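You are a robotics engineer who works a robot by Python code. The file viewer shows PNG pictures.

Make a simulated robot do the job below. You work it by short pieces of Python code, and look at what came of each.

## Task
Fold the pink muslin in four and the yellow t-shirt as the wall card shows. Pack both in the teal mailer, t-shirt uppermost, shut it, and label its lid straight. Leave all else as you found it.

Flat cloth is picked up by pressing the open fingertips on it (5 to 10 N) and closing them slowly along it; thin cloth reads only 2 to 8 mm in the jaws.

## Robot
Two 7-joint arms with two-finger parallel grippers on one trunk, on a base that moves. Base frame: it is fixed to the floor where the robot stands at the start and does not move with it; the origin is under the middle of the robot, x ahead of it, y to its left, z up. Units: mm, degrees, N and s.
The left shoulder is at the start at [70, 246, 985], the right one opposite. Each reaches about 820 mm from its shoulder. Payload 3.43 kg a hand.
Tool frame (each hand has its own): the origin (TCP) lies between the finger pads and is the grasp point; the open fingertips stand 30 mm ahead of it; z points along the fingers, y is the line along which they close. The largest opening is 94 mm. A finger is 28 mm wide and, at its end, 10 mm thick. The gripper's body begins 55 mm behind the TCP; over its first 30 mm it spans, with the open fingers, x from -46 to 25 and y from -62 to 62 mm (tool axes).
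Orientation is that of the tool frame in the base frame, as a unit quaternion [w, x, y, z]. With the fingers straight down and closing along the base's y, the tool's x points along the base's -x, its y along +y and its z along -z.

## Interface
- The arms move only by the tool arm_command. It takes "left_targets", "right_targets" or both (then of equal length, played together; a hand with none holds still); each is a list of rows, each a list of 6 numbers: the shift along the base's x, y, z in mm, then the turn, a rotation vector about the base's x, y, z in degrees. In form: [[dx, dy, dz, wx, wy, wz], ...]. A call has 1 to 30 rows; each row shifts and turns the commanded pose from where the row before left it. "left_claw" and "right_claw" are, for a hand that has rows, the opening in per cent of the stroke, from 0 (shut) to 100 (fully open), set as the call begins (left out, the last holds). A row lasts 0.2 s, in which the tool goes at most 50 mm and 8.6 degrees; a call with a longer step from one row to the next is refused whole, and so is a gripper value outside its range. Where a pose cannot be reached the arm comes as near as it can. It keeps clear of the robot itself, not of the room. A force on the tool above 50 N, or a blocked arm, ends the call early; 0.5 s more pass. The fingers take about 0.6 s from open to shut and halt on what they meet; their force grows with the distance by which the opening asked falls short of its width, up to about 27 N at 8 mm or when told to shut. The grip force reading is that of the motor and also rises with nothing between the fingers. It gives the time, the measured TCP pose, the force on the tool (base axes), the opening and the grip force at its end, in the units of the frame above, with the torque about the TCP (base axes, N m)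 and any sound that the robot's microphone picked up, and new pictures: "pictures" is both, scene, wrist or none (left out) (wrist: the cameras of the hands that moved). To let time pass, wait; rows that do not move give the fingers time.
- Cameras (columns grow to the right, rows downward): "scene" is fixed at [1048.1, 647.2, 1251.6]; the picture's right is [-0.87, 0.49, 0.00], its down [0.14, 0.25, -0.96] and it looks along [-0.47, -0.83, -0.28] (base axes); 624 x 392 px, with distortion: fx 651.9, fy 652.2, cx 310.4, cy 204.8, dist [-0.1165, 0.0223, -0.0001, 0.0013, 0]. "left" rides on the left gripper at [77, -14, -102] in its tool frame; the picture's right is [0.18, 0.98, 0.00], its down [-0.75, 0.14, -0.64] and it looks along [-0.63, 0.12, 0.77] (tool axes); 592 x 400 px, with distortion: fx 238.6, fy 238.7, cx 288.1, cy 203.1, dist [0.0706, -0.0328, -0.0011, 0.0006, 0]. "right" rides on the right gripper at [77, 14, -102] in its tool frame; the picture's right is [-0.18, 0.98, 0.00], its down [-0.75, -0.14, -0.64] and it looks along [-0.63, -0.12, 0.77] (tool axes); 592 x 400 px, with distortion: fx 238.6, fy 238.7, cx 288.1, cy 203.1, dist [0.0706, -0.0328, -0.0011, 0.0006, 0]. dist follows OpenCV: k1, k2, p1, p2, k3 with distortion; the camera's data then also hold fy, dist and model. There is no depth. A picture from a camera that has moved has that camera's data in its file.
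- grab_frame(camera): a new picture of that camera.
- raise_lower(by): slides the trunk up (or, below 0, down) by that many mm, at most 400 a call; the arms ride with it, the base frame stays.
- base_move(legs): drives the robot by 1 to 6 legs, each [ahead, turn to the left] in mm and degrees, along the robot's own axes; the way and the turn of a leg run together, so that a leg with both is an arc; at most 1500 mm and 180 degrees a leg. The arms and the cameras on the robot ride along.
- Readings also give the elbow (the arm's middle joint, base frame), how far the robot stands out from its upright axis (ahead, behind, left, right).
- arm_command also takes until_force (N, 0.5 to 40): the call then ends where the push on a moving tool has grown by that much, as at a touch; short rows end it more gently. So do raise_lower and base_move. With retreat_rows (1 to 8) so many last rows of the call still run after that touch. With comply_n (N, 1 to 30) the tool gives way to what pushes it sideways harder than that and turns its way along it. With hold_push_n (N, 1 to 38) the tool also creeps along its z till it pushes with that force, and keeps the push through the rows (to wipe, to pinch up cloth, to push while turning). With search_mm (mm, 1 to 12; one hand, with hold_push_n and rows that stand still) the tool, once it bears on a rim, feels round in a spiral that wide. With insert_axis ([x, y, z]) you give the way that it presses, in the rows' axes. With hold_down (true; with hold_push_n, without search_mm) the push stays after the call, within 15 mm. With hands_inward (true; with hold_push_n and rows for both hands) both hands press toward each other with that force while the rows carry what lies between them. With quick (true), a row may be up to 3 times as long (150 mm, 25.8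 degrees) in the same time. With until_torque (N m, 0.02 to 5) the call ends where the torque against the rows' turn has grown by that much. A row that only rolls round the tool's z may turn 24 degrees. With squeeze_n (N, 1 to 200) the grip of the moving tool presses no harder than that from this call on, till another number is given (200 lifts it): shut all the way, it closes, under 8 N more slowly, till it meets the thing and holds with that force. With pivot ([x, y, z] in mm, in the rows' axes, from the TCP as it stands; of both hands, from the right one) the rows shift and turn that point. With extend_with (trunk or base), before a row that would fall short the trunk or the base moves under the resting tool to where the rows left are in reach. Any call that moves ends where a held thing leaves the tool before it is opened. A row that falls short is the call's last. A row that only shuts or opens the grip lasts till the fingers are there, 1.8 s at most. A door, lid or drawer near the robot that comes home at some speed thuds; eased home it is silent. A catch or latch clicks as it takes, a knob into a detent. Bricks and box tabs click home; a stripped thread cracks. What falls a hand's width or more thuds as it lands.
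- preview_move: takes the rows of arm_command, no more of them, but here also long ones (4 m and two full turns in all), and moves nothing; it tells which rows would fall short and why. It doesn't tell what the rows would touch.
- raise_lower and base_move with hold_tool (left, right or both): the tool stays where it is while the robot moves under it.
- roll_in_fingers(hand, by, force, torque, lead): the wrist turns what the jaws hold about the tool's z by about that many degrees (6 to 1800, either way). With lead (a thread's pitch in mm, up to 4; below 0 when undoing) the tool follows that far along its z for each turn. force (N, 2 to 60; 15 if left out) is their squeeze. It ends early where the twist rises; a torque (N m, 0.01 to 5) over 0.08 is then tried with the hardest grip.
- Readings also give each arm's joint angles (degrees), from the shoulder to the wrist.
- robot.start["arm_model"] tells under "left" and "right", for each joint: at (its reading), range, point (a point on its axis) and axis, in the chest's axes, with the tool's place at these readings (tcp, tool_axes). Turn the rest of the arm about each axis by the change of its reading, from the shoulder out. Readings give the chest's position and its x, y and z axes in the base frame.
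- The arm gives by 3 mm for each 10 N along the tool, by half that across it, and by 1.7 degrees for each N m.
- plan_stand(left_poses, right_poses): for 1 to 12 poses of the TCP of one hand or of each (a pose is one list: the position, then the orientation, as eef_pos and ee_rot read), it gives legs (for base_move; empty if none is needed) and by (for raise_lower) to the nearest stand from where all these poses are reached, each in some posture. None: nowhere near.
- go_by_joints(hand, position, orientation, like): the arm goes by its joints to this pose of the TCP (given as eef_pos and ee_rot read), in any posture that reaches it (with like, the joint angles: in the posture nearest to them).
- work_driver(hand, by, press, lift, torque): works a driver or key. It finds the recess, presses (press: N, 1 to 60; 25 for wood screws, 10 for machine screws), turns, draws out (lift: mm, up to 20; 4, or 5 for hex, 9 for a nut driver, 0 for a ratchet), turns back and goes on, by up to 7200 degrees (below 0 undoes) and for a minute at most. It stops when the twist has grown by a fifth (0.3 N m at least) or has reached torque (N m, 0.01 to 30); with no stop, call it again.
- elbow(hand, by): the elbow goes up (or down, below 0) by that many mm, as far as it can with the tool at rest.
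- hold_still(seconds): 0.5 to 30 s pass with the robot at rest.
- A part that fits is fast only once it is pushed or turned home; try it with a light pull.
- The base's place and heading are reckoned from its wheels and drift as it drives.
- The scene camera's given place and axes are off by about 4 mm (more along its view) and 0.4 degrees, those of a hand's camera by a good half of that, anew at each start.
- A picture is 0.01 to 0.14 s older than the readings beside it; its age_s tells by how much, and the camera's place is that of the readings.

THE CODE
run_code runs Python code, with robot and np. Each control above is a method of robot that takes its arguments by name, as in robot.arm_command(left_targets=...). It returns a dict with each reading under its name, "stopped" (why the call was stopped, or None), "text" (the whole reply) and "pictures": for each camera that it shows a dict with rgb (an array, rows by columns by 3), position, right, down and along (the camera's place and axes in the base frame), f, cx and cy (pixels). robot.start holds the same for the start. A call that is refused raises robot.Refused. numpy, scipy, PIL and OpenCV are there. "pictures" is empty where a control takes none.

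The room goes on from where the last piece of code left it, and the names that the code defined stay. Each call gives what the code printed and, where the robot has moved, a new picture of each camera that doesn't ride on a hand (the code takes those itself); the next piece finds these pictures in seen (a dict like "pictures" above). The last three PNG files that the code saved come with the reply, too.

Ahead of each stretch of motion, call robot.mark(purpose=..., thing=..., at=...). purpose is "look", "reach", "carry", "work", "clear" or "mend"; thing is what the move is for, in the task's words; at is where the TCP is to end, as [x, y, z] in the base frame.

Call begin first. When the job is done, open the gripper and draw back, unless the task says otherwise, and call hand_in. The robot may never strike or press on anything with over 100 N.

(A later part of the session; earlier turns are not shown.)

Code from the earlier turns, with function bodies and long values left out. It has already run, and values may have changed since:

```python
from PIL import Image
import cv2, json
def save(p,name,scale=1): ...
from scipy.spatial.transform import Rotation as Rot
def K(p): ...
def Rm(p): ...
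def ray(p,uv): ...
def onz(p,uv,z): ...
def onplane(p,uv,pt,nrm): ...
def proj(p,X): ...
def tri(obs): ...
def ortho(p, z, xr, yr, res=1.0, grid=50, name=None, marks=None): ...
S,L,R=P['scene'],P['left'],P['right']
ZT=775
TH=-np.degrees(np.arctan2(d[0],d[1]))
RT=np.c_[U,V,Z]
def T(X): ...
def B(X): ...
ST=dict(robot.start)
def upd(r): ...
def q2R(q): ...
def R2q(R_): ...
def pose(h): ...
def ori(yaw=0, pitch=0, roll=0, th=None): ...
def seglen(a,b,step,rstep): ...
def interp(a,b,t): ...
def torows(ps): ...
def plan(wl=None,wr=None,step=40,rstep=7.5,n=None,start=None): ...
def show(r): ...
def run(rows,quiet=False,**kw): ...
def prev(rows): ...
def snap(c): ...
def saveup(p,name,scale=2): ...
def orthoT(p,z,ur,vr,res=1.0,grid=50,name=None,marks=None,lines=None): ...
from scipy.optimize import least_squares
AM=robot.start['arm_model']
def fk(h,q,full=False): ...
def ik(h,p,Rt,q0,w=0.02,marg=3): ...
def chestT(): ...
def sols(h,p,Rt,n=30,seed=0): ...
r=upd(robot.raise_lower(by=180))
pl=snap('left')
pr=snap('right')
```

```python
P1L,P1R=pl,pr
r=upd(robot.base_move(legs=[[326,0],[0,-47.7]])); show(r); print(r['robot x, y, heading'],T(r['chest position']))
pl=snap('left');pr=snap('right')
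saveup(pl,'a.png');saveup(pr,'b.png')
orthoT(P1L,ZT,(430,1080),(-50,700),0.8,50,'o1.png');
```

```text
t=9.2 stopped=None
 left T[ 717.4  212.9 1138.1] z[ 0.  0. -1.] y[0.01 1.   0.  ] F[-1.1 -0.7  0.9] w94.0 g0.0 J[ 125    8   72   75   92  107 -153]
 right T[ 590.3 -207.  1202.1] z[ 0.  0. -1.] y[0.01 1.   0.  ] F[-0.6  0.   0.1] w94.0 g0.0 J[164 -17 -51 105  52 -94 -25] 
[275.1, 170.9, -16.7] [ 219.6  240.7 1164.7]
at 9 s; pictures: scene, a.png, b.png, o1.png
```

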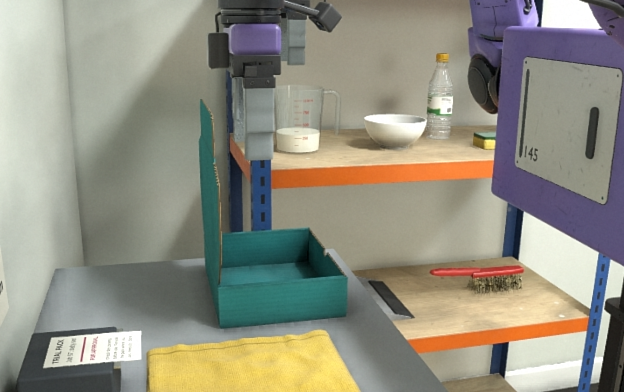

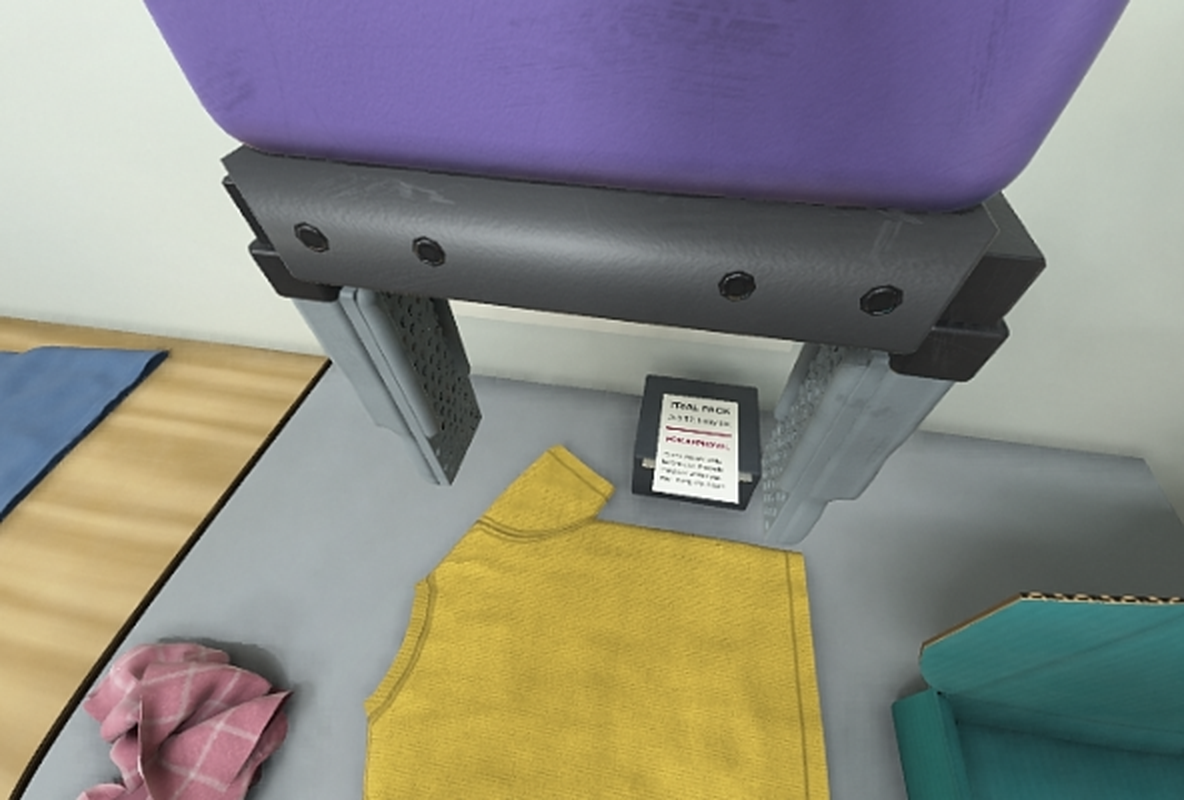

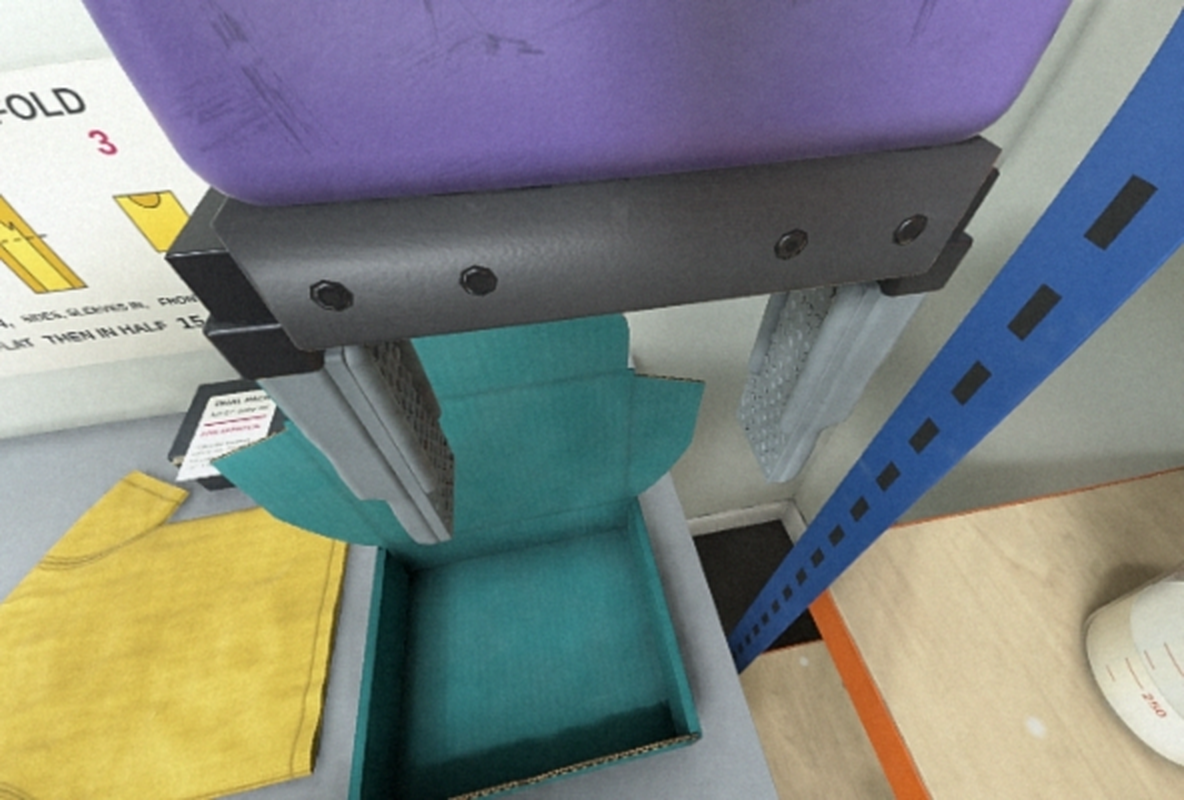

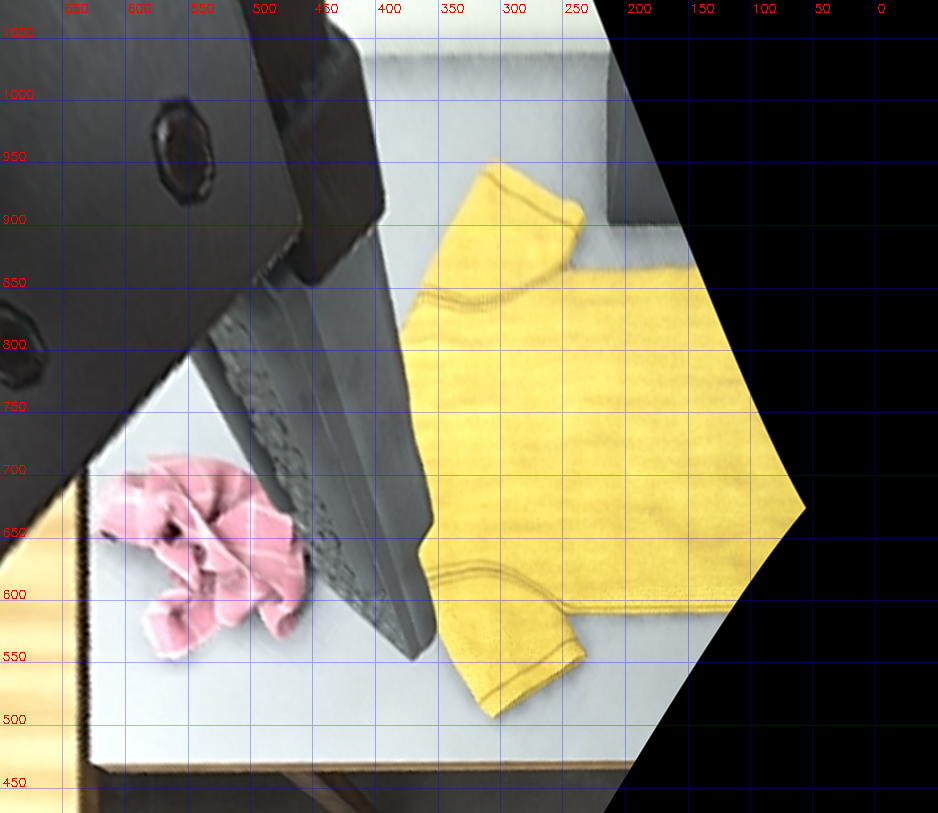

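```python
P2L,P2R=pl,pr
def up(x,y,s=2): return (591-(x+0.5)/s+0.5,399-(y+0.5)/s+0.5)   # coords in the upright enlarged picture -> raw pixel
def triT(obs):
    X,e=tri(obs); return T(X),e
print('left wing tip',triT([(P1R,up(670,388)),(P2R,up(214,462)),(P2L,up(1022,594))]))
print('left wing tip',triT([(P1R,up(670,388)),(P2R,up(214,462))]),triT([(S,(219,183)),(P2R,up(214,462))]))
print('right wing tip',triT([(S,(199.5,140)),(P2R,up(704,380))]))
print('box FL top',triT([(P1R,up(566,720)),(R,(526,162)),(L,(118,103))]))
print('box FR top',triT([(P2R,up(699,740)),(R,(327,148))]))
print('box BL top',triT([(P1R,up(697,520)),(P2R,up(379,546)),(P2L,up(893,705))]))
print('box BR top',triT([(P1R,up(983,705)),(P2R,up(638,497))]))
for n,a,b in[('label NL',(604,362),(652,493)),('label NR',(651,387),(738,503)),('label FL',(648,313),(662,393)),('label FR',(696,337),(737,401))]:
    print(n,triT([(P1R,up(*a)),(P2L,up(*b))]))
print(triT([(S,(141.5,359.5)),(P2L,up(652,493))]),triT([(S,(141,331)),(P2L,up(738,503))]),triT([(S,(43,368)),(P2L,up(662,393))]),triT([(S,(51,338)),(P2L,up(737,401))]))
orthoT(P2L,ZT,(430,1080),(-50,700),0.8,50,'o1.png');
orthoT(P1R,ZT,(430,1080),(-350,500),0.8,50,'o2.png');
def wallview(p,u,vr,zr,res,name,grid=50):
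    vs=np.arange(vr[1],vr[0],-res); zs=np.arange(zr[1],zr[0],-res); Vv,Zz=np.meshgrid(vs,zs)
    uv=proj(p,B(np.c_[np.full(Vv.size,u),Vv.ravel(),Zz.ravel()])).astype(np.float32)
    im=np.ascontiguousarray(cv2.remap(np.asarray(p['rgb']).astype(np.uint8),uv[:,0].reshape(Vv.shape),uv[:,1].reshape(Vv.shape),cv2.INTER_CUBIC))
    if grid:
        for z in np.arange(np.ceil(zr[0]/grid)*grid,zr[1],grid):
            r=int((zr[1]-z)/res); cv2.line(im,(0,r),(im.shape[1],r),(0,0,255),1); cv2.putText(im,str(int(z)),(2,r-2),0,0.4,(255,0,0),1)
        for v in np.arange(np.ceil(vr[0]/grid)*grid,vr[1],grid):
            c=int((vr[1]-v)/res); cv2.line(im,(c,0),(c,im.shape[0]),(0,0,255),1); cv2.putText(im,str(int(v)),(c+2,12),0,0.4,(255,0,0),1)
    Image.fromarray(im).save(name); return im
wallview(P2R,748,(-400,100),(760,1150),0.55,'o3.png');
```

```text
left wing tip (array([ 740.4,   34.8, 1019.1]), [1.4, 1.9, 1.7])
left wing tip (array([ 744.4,   38.5, 1012.7]), [0.9, 0.9]) (array([ 743. ,   31.5, 1022.5]), [6.0, 6.0])
right wing tip (array([ 747.6, -317.2, 1020.1]), [3.4, 3.4])
box FL top (array([538.3, -15.2, 849.7]), [0.3, 0.9, 0.9])
box FR top (array([ 536.9, -268.4,  851.8]), [1.5, 1.5])
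box BL top (array([746.2,  -4.3, 821.9]), [10.9, 6.3, 15.8])
box BR top (array([ 748.2, -272.3,  836.4]), [1.8, 1.8])
label NL (array([858. , 193.8, 847.1]), [3.1, 3.1])
label NR (array([857.4, 118.6, 851.8]), [1.4, 1.4])
label FL (array([969.1, 197.3, 854.3]), [0.6, 0.6])
label FR (array([972.7, 119.8, 850.9]), [1.0, 1.0])
(array([860.2, 193.3, 850.4]), [6.7, 6.7]) (array([862.5, 117.2, 851. ]), [5.5, 5.5]) (array([976.6, 196.3, 853.3]), [5.7, 5.7]) (array([978.2, 118.3, 853.1]), [4.8, 4.8])
at 9 s; pictures: o1.png, o2.png, o3.png
```

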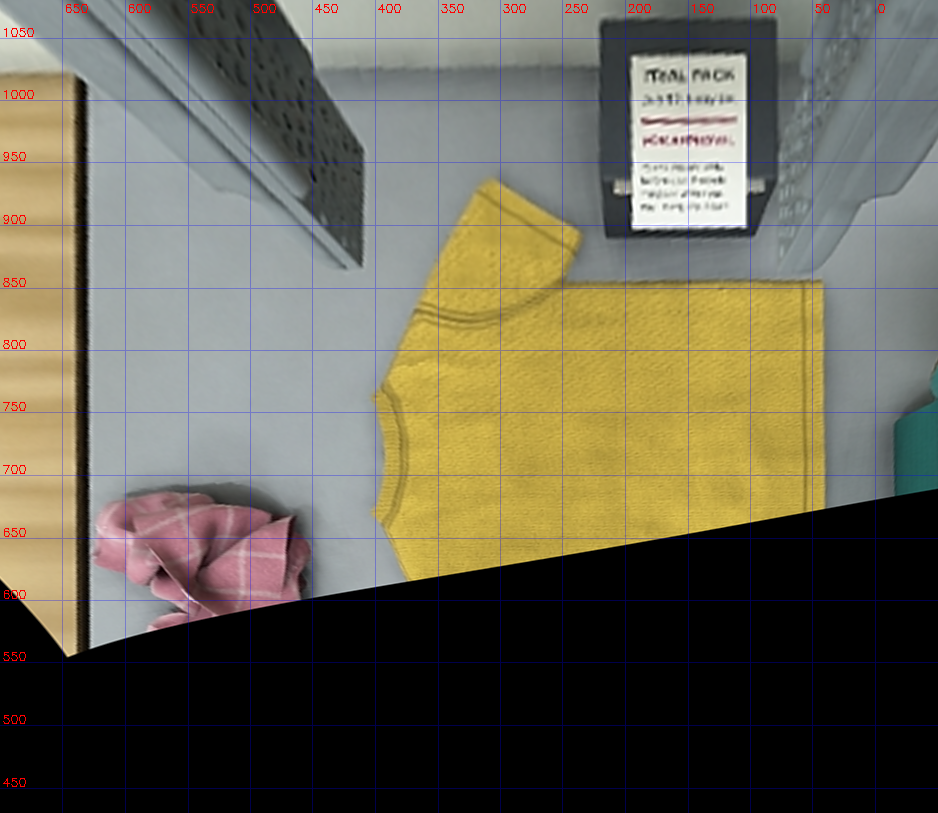

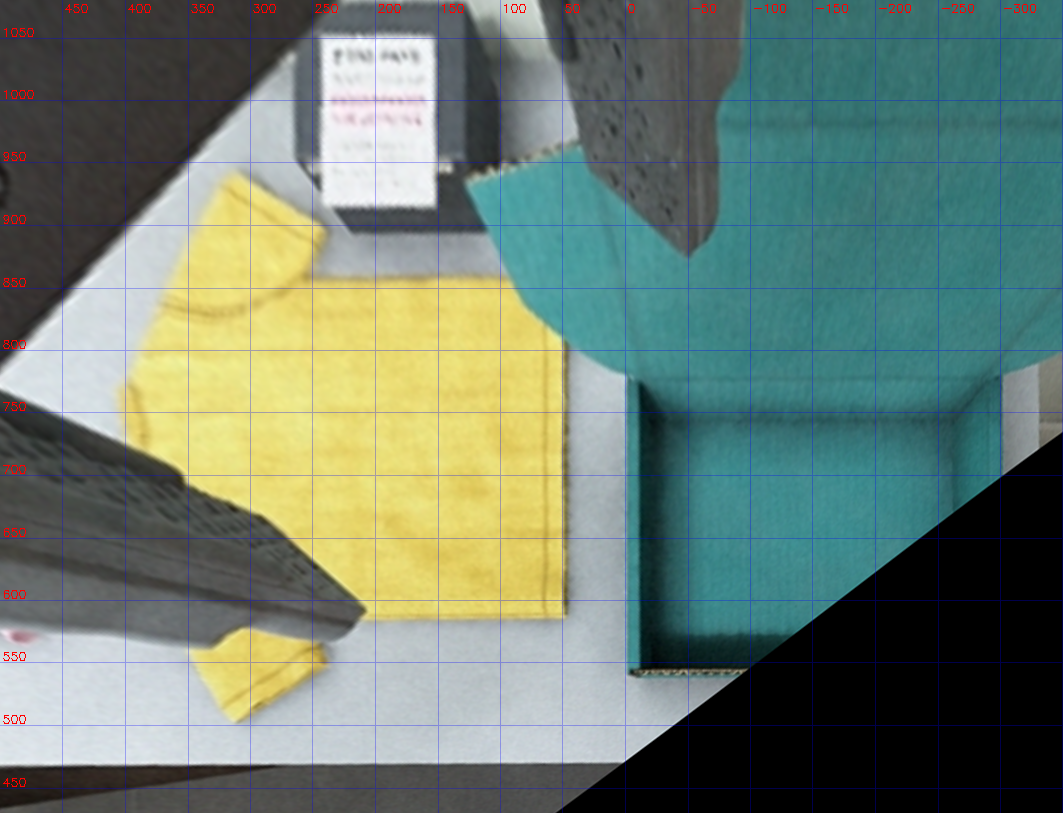

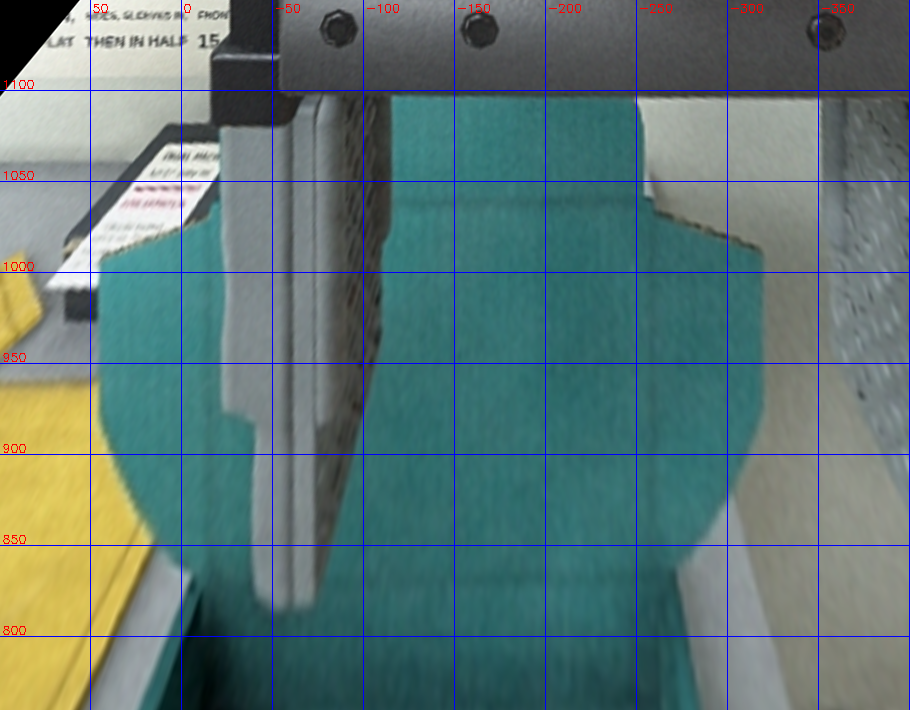

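```python
a=wallview(P2R,1045,(-100,550),(760,1250),0.9,'o1.png'); b=wallview(P1L,1045,(-100,550),(760,1250),0.9,'o2.png')
def toChest(pT,o,base=None):
    if base is None: c,Rc=chestT()
    else:
        c=B([base[0],base[1],base[3]]); Rc=Rot.from_euler('z',TH+base[2],degrees=True).as_matrix()
    return Rc.T@(B(pT)-c),Rc.T@o.as_matrix()
def fromChest(X,base=None):
    if base is None: c,Rc=chestT()
    else:
        c=B([base[0],base[1],base[3]]); Rc=Rot.from_euler('z',TH+base[2],degrees=True).as_matrix()
    return T(np.array(X)@Rc.T+c)
def listsol(h,pT,o,base=None,n=24,sign=-1):
    p,Rt=toChest(pT,o,base); s=[x for x in sols(h,p,Rt,n) if np.sign(x[0][5])==sign or sign==0]
    print(h,pT,len(s))
    for q,e in sorted(s,key=lambda s:s[1][2]): print('  ',q.astype(int),fromChest(e,base))
listsol('left',[746,274,1150],ori(0,45))
listsol('left',[535,295,810],ori(-90))
listsol('left',[400,295,810],ori(-90))
listsol('right',[605,85,810],ori(90))
listsol('right',[465,85,810],ori(90))
listsol('right',[600,60,1000],ori(90))
```

```text
left [746, 274, 1150] 2
   [130  27  71 111 -78 -86 113] [ 508.2  589.9 1330.4]
   [139  23  62 111 -75 -76 111] [ 484.1  574.2 1365.5]
left [535, 295, 810] 8
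   [  31   31  113  123  -92 -130   33] [436.4 611.4 945.4]
   [  39   34  105  123  -91 -122   33] [462.5 621.2 971.4]
   [ 89  28  60 123 -86 -78  32] [ 560.3  596.3 1145.4]
   [102  19  49 123 -84 -62  31] [ 570.9  559.2 1204.4]
   [105  17  47 123 -84 -59  30] [ 571.8  548.2 1217.4]
   [109  13  43 123 -83 -52  30] [ 570.6  528.2 1239.5]
   [120   0  35 123 -78 -35  25] [ 554.   465.4 1288.5]
   [132 -20  28 123 -50 -12  -1] [ 506.   371.9 1325.5]
left [400, 295, 810] 5
   [  30   35   93  140 -100 -131   54] [422.5 625.6 944.4]
   [  41   35   85  140  -99 -123   56] [458.5 624.2 970.4]
   [ 83  21  56 140 -98 -86  62] [ 568.9  562.2 1114.4]
   [ 95  12  50 140 -98 -73  64] [ 580.5  521.1 1169.5]
   [ 122  -15   43  140 -105  -37   73] [ 536.2  391.6 1291.5]
right [605, 85, 810] 9
   [  35   46  120  119  -89 -116   10] [ 423.2 -196.4  991.9]
   [  41   48  113  119  -89 -111   10] [ 435.1 -204.5 1011.9]
   [ 87  47  64 119 -84 -79   8] [ 501.1 -201.1 1140.8]
   [ 97  43  54 119 -83 -70   7] [ 514.3 -188.3 1173.8]
   [ 98  42  52 119 -83 -69   7] [ 516.3 -185.3 1177.8]
   [112  31  37 119 -79 -52   4] [ 534.8 -140.4 1237.8]
   [112  31  36 119 -79 -52   4] [ 534.8 -140.4 1238.8]
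   [129  -7  13 119 -28 -13 -43] [ 528.6   32.7 1322.7]
   [131 -16   9 119  22 -12 -88] [ 516.    76.8 1323.7]
right [465, 85, 810] 0
right [600, 60, 1000] 9
   [  53   50  133  130  -38 -151   41] [ 460.  -215.8 1059.9]
   [  56   51  130  130  -40 -146   38] [ 459.9 -219.8 1068.9]
   [  67   56  118  130  -46 -132   28] [ 459.8 -233.7 1106.9]
   [  70   57  116  130  -46 -130   27] [ 458.8 -235.7 1113.9]
   [  76   58  109  130  -48 -124   23] [ 458.8 -238.7 1132.9]
   [ 103   59   81  130  -50 -106   13] [ 453.8 -241.6 1200.9]
   [133  51  50 130 -47 -85   0] [ 442.  -219.5 1287.9]
   [144  44  39 130 -44 -74  -8] [ 433.3 -194.4 1331.9]
   [167  -3  12 130  11 -43 -67] [ 380.4   14.2 1439.8]
at 9 s; pictures: o1.png, o2.png
```

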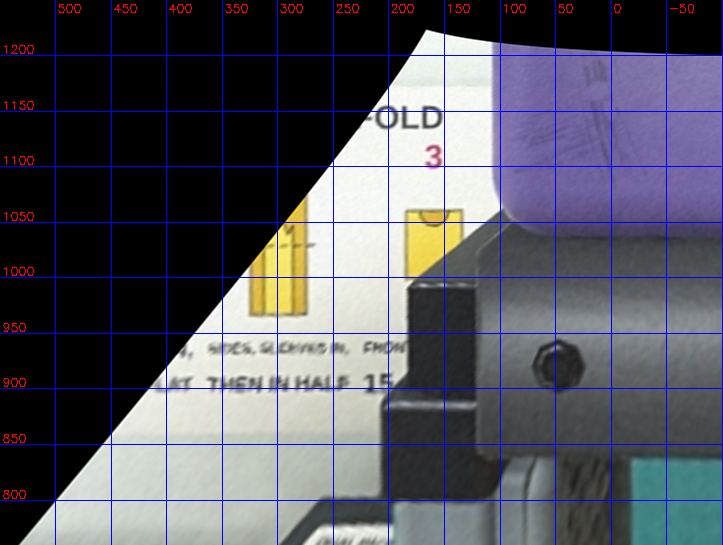

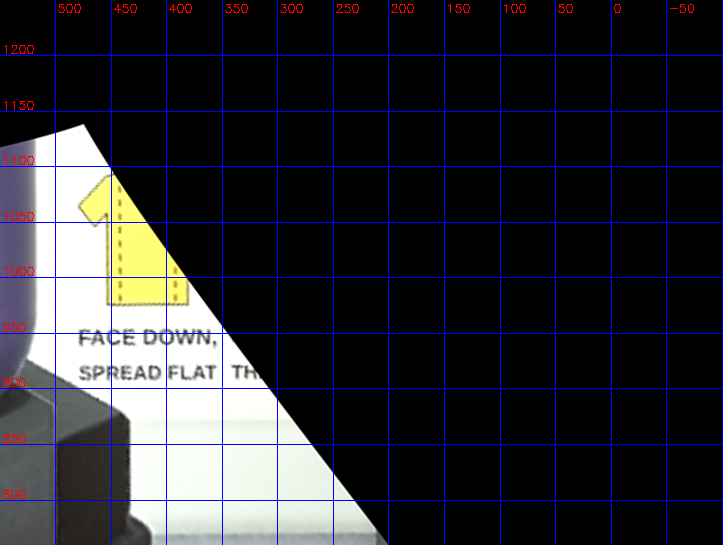

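```python
for base in [(220,241,-0.7,1235),(160,241,-0.7,1165)]:
    print('BASE',base)
    for h,p,o in [('right',[455,85,820],ori(90)),('left',[385,295,820],ori(-90)),('left',[760,295,810],ori(-90)),('right',[690,85,810],ori(90)),('left',[610,295,815],ori(-90,0,-35)),('right',[545,85,815],ori(90,0,35)),('left',[520,295,815],ori(-90,0,35)),('right',[590,85,815],ori(90,0,-35))]:
        pp,Rt=toChest(p,o,base); s=[x for x in sols(h,pp,Rt,14) if x[0][5]<0]
        s=sorted(s,key=lambda s:s[1][2])
        print(h,p,(RT.T@o.as_matrix())[:,2].round(2),len(s),s[len(s)//2][0].astype(int) if s else '')
```

```text
BASE (220, 241, -0.7, 1235)
right [455, 85, 820] [ 0.  0. -1.] 2 [  99   27   29  135 -117  -55   45]
left [385, 295, 820] [ 0.  0. -1.] 2 [  85    8   44  132 -110  -72   68]
left [760, 295, 810] [ 0.  0. -1.] 5 [ 89   6  46  66 -54 -58 -21]
right [690, 85, 810] [ 0.  0. -1.] 6 [105  11  26  92 -57 -36 -23]
left [610, 295, 815] [-0.57  0.   -0.82] 7 [ 83  11  51  73 -27 -84 -19]
right [545, 85, 815] [-0.57 -0.   -0.82] 7 [ 94  22  37  96 -33 -68 -27]
left [520, 295, 815] [ 0.57 -0.   -0.82] 3 [  81   10   41  124 -126 -100   82]
right [590, 85, 815] [ 0.57  0.   -0.82] 2 [  99   15   24  126 -143  -73   78]
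BASE (160, 241, -0.7, 1165)
right [455, 85, 820] [ 0.  0. -1.] 5 [111  37  37 136 -93 -59  23]
left [385, 295, 820] [ 0.  0. -1.] 3 [ 96  19  53 136 -93 -73  52]
left [760, 295, 810] [ 0.  0. -1.] 5 [ 92   3  50  53 -43 -71 -28]
right [690, 85, 810] [ 0.  0. -1.] 5 [107  18  36  85 -48 -54 -28]
left [610, 295, 815] [-0.57  0.   -0.82] 6 [ 90   9  53  65 -16 -97 -18]
right [545, 85, 815] [-0.57 -0.   -0.82] 6 [103  22  39  92 -21 -81 -27]
left [520, 295, 815] [ 0.57 -0.   -0.82] 3 [  98   13   45  129 -118  -88   71]
right [590, 85, 815] [ 0.57  0.   -0.82] 3 [ 107   31   34  127 -133  -67   52]
at 9 s; pictures: none, as the robot has not moved
```

```python
def bestq(h,pT,o,like):
    p,Rt=toChest(pT,o); q,e,er=ik(h,p,Rt,np.array(like,float)); return q,e,er
def simjoint(h,q1):
    q0=np.array(ST[h+'_joint angles'])
    for t in np.linspace(0,1,7):
        pos,Ro,pts,ax=fk(h,q0+(q1-q0)*t,True); print('  tcp',fromChest(pos),'elbow',fromChest(pts[3]),'wrist',fromChest(pts[5]))
robot.mark(purpose="look",thing="wall card",at=B([660,300,1110]).tolist())
r=upd(robot.raise_lower(by=70))
o=ori(-12,50); q,e,er=bestq('left',[660,300,1110],o,[100,30,70,120,-80,-90,100]); print(q.round(),e,er); simjoint('left',q)
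try:
    r=upd(robot.go_by_joints(hand='left',position=B([660,300,1110]).tolist(),orientation=R2q(o),like=q.tolist())); show(r)
    pl=snap('left'); saveup(pl,'a.png'); wallview(pl,1045,(0,560),(800,1220),0.6,'o1.png',0)
except robot.Refused as ex: print(ex)
```

```text
[ 105.   43.   77.  140. -108.  -93.  121.] 0.0037427557878206446 0.0009753089550583444
  tcp [ 715.9  212.1 1207.3] elbow [ 536.   495.5 1392.5] wrist [ 716.1  212.1 1397.3]
  tcp [ 831.9  204.8 1223.5] elbow [ 542.2  525.1 1377.4] wrist [ 699.5  229.  1357.6]
  tcp [ 822.7  135.8 1279.1] elbow [ 544.9  554.3 1360.7] wrist [ 674.8  247.1 1322. ]
  tcp [ 700.6   87.1 1264.5] elbow [ 543.7  582.8 1343. ] wrist [ 643.2  266.3 1291.3]
  tcp [ 590.5  125.6 1166.2] elbow [ 538.8  610.4 1324.7] wrist [ 605.8  286.6 1266. ]
  tcp [ 591.7  220.6 1079.9] elbow [ 529.9  636.6 1306.6] wrist [ 563.6  307.9 1246.2]
  tcp [ 660.  300. 1110.] elbow [ 517.3  661.2 1289.1] wrist [ 517.6  330.3 1232.1]
t=15.6 stopped=None
 left T[ 659.7  300.3 1109.8] z[ 0.75 -0.16 -0.65] y[ 0.21  0.98 -0.  ] F[-1.9  0.1  0.1] w94.0 g0.0 J[ 109   43   73  140 -108  -91  122]
 right T[ 590.1 -207.6 1272. ] z[-0.  0. -1.] y[0.01 1.   0.  ] F[-0.2  0.  -0.1] w94.0 g0.0 J[164 -17 -51 105  52 -94 -25]
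at 16 s; pictures: scene, a.png, o1.png
```

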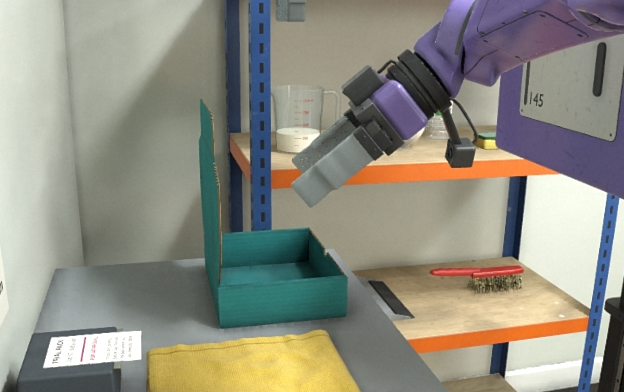

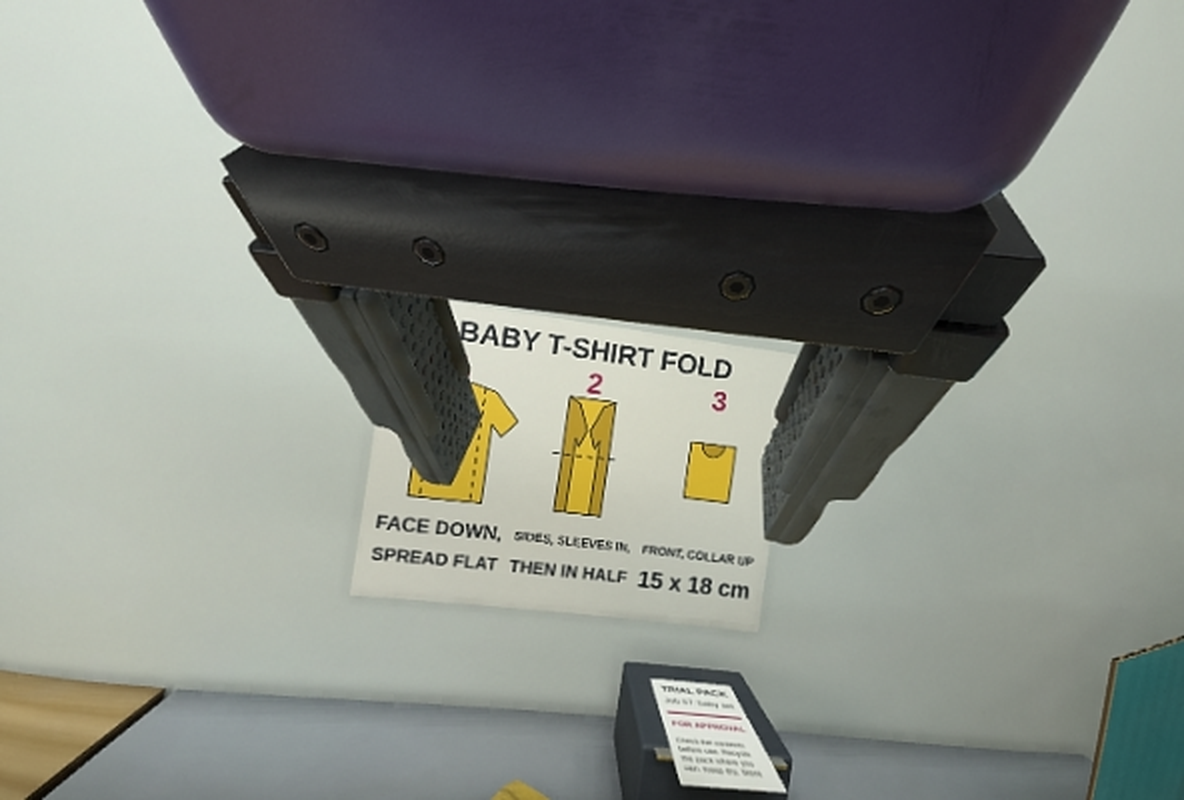

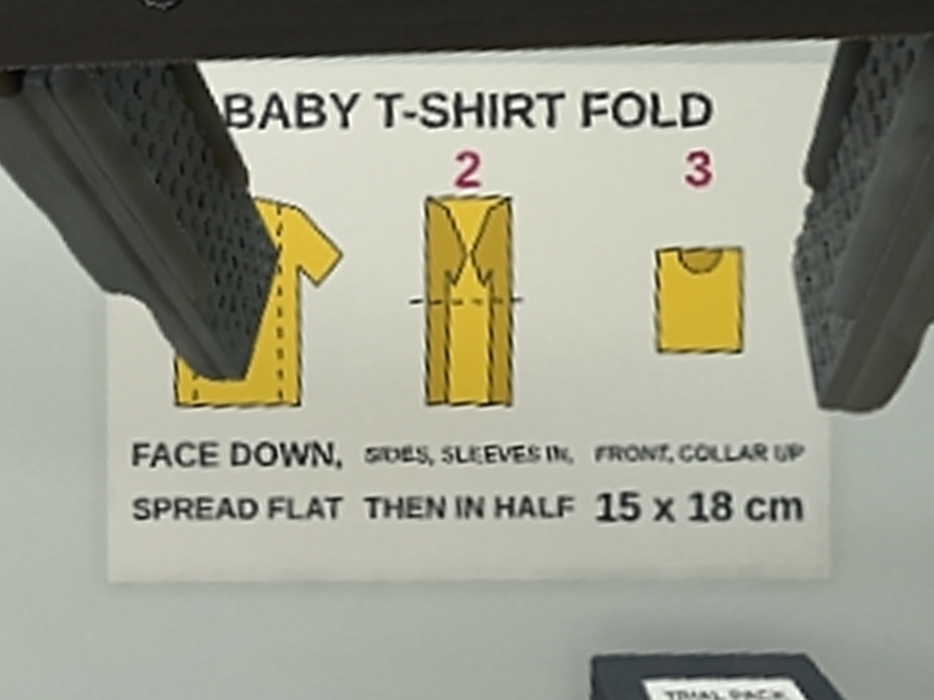

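```python
o=ori(90); q,e,er=bestq('right',[600,85,930],o,[100,40,55,125,-80,-75,10]); print(q.round(),e,er); simjoint('right',q); qR=q
rows=plan([(B([545,300,930]),ori(-90))]); print(len(rows['left_targets'])); prev(rows);
```

```text
[103.  46.  56. 124. -75. -76.   8.] 0.0008653282442653549 0.0001327840667744287
  tcp [ 590.3 -207.4 1272.3] elbow [ 385.6   55.8 1501.4] wrist [ 590.5 -207.4 1462.3]
  tcp [ 568.6 -180.9 1143.9] elbow [ 438.5    9.3 1482.8] wrist [ 658.1 -178.2 1311.4]
  tcp [ 538.1 -147.2 1051.9] elbow [ 481.4  -36.  1449.4] wrist [ 671.1 -116.  1184. ]
  tcp [ 519.9 -103.   982. ] elbow [ 510.7  -79.7 1406. ] wrist [ 651.6  -40.  1103.7]
  tcp [521.2 -41.9 931.5] elbow [ 524.2 -121.8 1357.9] wrist [ 624.1   28.8 1074.8]
  tcp [547.   28.9 911. ] elbow [ 521.1 -162.1 1310.2] wrist [ 605.5   73.4 1086.2]
  tcp [600.  85. 930.] elbow [ 501.9 -200.  1268. ] wrist [ 600.1   85.  1120. ]
13
every row is in reach
at 16 s; pictures: scene
```

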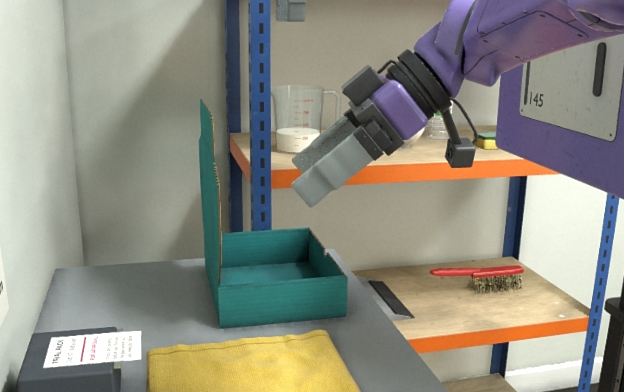

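```python
robot.mark(purpose="reach",thing="yellow t-shirt, near sleeve",at=B([545,300,930]).tolist())
run(rows,quiet=True)
robot.mark(purpose="reach",thing="yellow t-shirt, near side by the hem",at=B([590,90,950]).tolist())
o=ori(90); q,e,er=bestq('right',[590,90,950],o,qR)
r=upd(robot.go_by_joints(hand='right',position=B([590,90,950]).tolist(),orientation=R2q(o),like=q.tolist())); show(r)
pl=snap('left');pr=snap('right')
saveup(pr,'b.png')
orthoT(pl,780,(430,950),(-50,450),0.6,50,'o1.png');
orthoT(pr,780,(430,950),(-50,450),0.6,50,'o2.png');
```

```text
t=22.0 stopped=None
 left T[545.1 299.7 930.5] z[ 0.   -0.01 -1.  ] y[ 1. -0.  0.] F[-0.5 -0.6  1.4] w94.0 g0.0 J[ 98  30  62 127 -78 -79  30]
 right T[590.4  90.2 950.2] z[ 0.  0. -1.] y[-1. -0. -0.] F[-0.7 -0.1 -0.5] w94.0 g0.1 J[110  44  52 127 -72 -74   9]
at 22 s; pictures: scene, b.png, o1.png, o2.png
```

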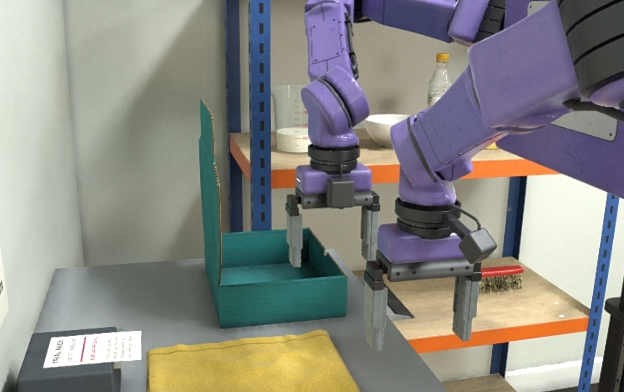

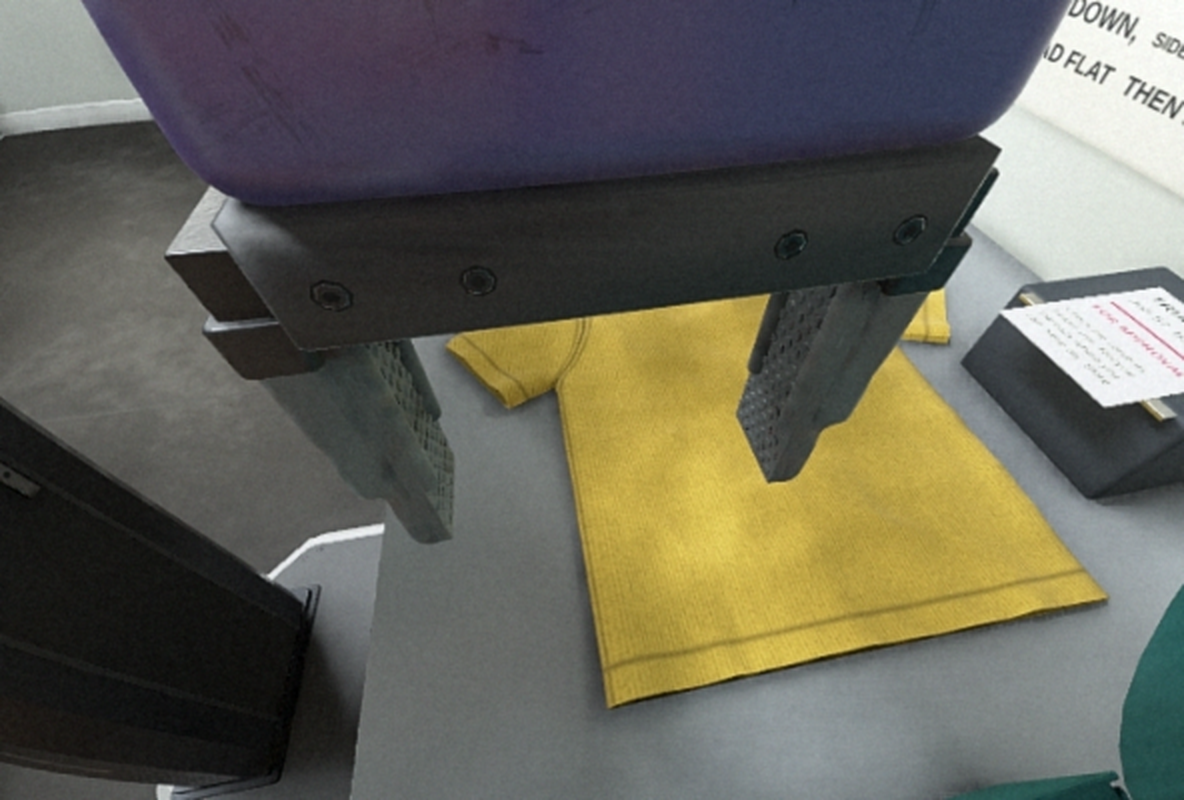

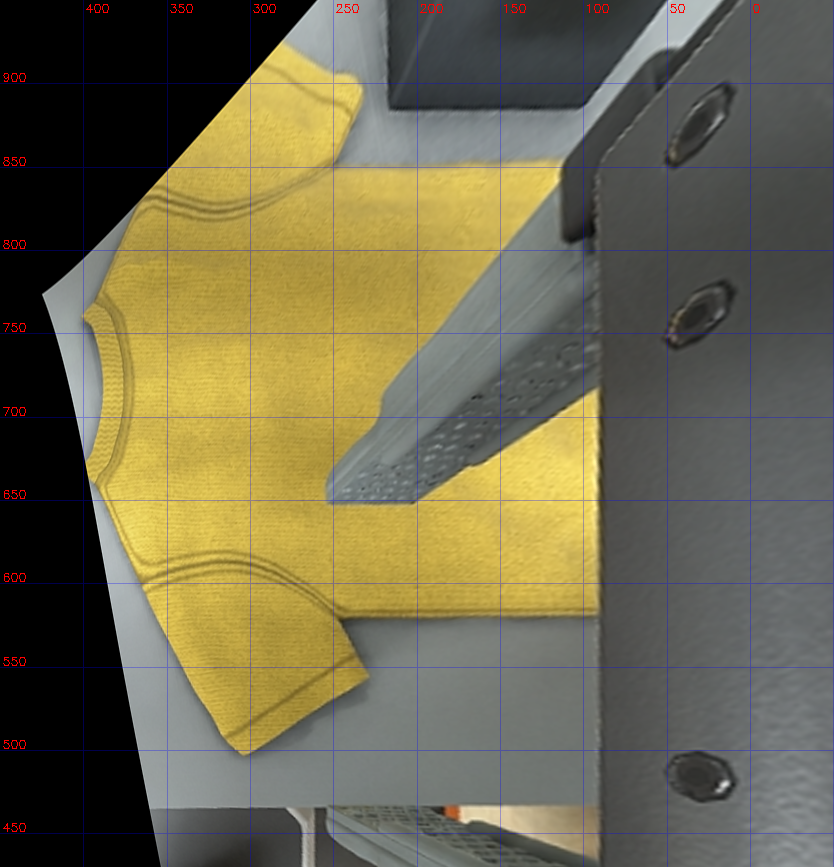

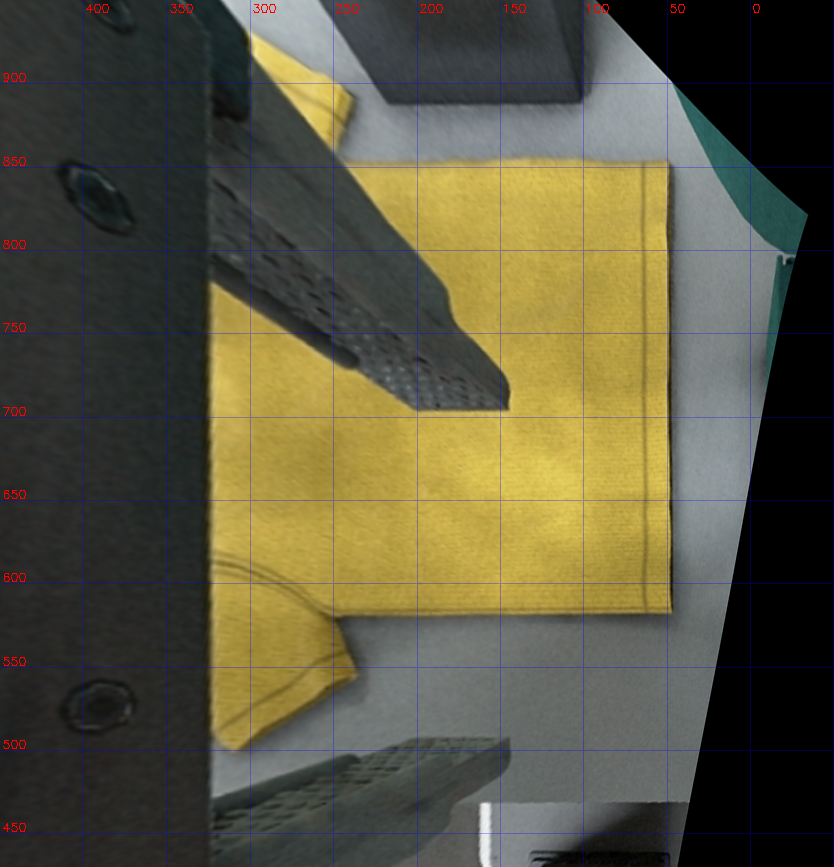

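```python
def mv(l=None,r=None,step=40,rstep=7.5,n=None,quiet=False,**kw):
    f=lambda w: None if w is None else [(B(p),o) for p,o in w]
    return run(plan(f(l),f(r),step,rstep,n),quiet=quiet,**kw)
def still(hands,n,quiet=False,**kw):
    return run({h+'_targets':[[0]*6]*n for h in hands},quiet=quiet,**kw)
def mark(purpose,thing,at): robot.mark(purpose=purpose,thing=thing,at=[float(x) for x in B(at)])
LR=('left','right')
mark("reach","yellow t-shirt, near sleeve and side",[540,297,812])
mv([([540,297,850],ori(-90)),([540,297,822],ori(-90))],[([603,85,855],ori(90)),([603,85,822],ori(90))],step=32,left_claw=38,right_claw=35)
r=still(LR,6,hold_push_n=7)
pl=snap('left');pr=snap('right'); saveup(pl,'a.png');saveup(pr,'b.png')
```

```text
t=23.5 stopped=None
 left T[540.4 297.4 822.3] z[-0. -0. -1.] y[ 1.  0. -0.] F[-0.7 -0.5  0.8] w36.2 g0.1 J[ 84  25  56 116 -94 -71  30]
 right T[603.3  85.2 822. ] z[-0.  0. -1.] y[-1. -0.  0.] F[-0.2  0.   0.2] w32.6 g0.1 J[ 92  37  48 113 -90 -61   6] 
 left joints allow a turn about the tool's z of: [200.0, -140.0] | right joints allow a turn about the tool's z of: [160.0, -180.0]
t=25.0 stopped=None
 left T[539.2 297.4 815. ] z[ 0.  0. -1.] y[1. 0. 0.] F[-0.5 -0.4  1.6] w36.2 g0.1 J[ 83  24  55 115 -95 -70  29]
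 right T[602.8  85.  811.9] z[ 0.  0. -1.] y[-1.  0. -0.] F[-0.7 -0.7  7.5] w32.5 g0.1 J[ 91  36  48 111 -91 -60   7] 
 left joints allow a turn about the tool's z of: [200.0, -140.0] | right joints allow a turn about the tool's z of: [160.0, -170.0]
at 25 s; pictures: scene, a.png, b.png
```

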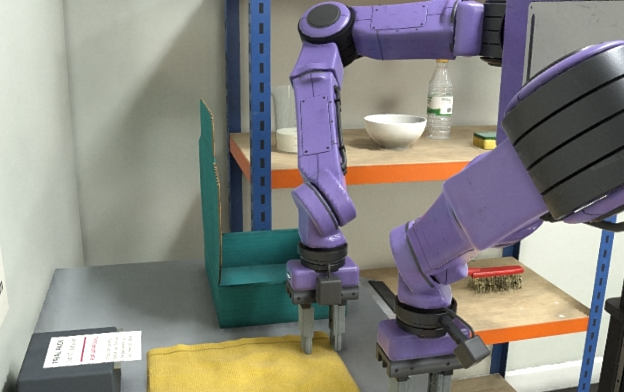

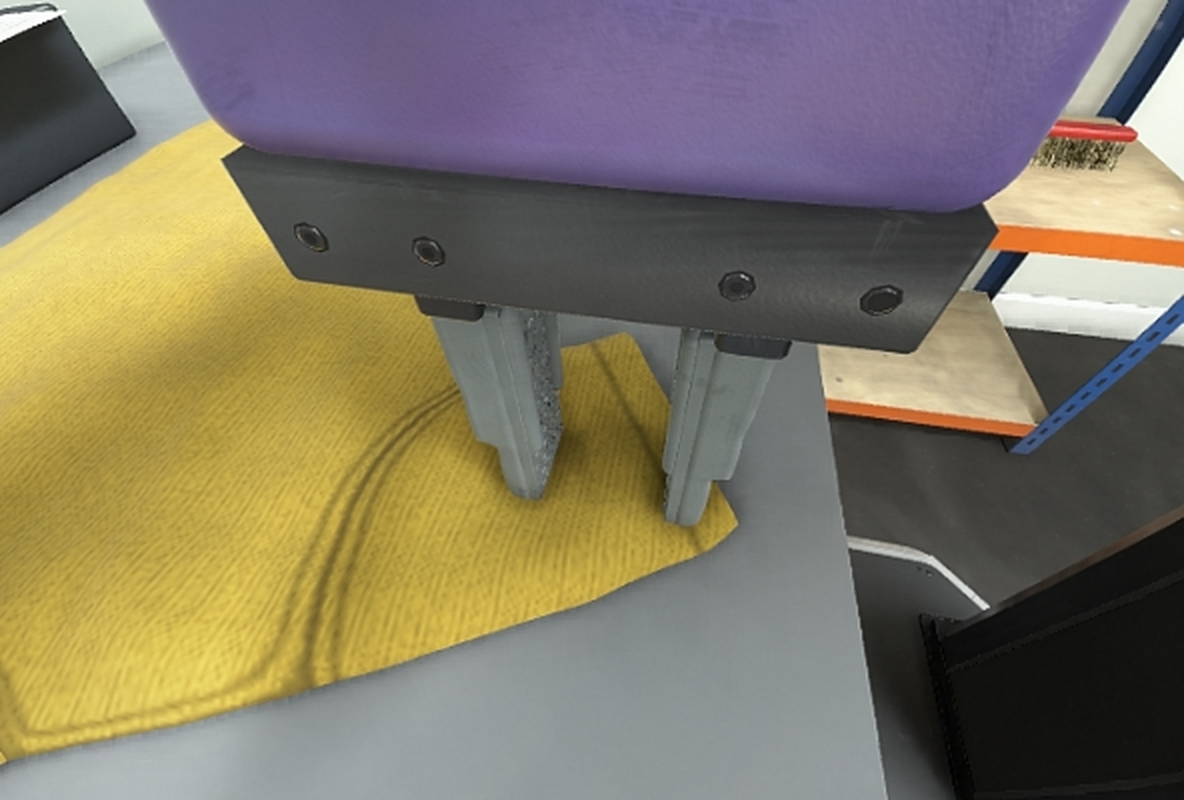

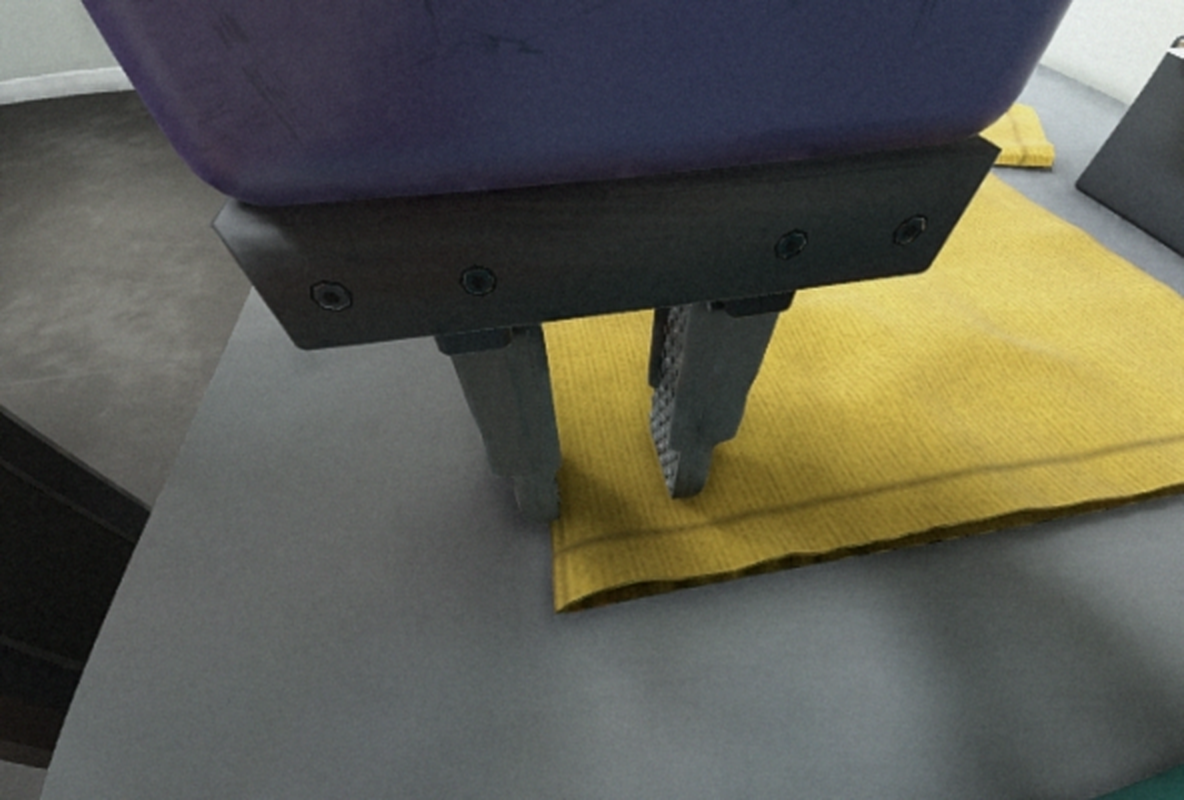

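```python
r=still(['left'],4,hold_push_n=7)
r=still(LR,7,hold_push_n=7,left_claw=0,right_claw=0,squeeze_n=26)
pl=snap('left');pr=snap('right'); saveup(pl,'a.png');saveup(pr,'b.png')
```

```text
t=26.4 stopped=None
 left T[539.4 297.2 813.1] z[ 0. -0. -1.] y[1. 0. 0.] F[-1.1  1.   6.9] w36.2 g0.0 J[ 83  24  55 115 -95 -70  29]
 right T[602.7  85.  811.9] z[ 0.01  0.   -1.  ] y[-1.    0.   -0.01] F[-0.4 -0.6  7.3] w32.5 g0.0 J[ 91  36  47 111 -92 -60   7] 
 left joints allow a turn about the tool's z of: [200.0, -140.0]
t=29.1 stopped=None
 left T[539.3 296.7 813.2] z[ 0.  0. -1.] y[1. 0. 0.] F[ 0.2 -0.2  8. ] w4.1 g26.9 J[ 83  24  55 115 -95 -70  30]
 right T[602.6  85.5 812. ] z[ 0. -0. -1.] y[-1. -0. -0.] F[ 0.3 -0.4  7.4] w3.9 g27.3 J[ 91  36  47 111 -91 -60   7] 
 left joints allow a turn about the tool's z of: [200.0, -140.0] | right joints allow a turn about the tool's z of: [160.0, -170.0]
at 29 s; pictures: scene, a.png, b.png
```

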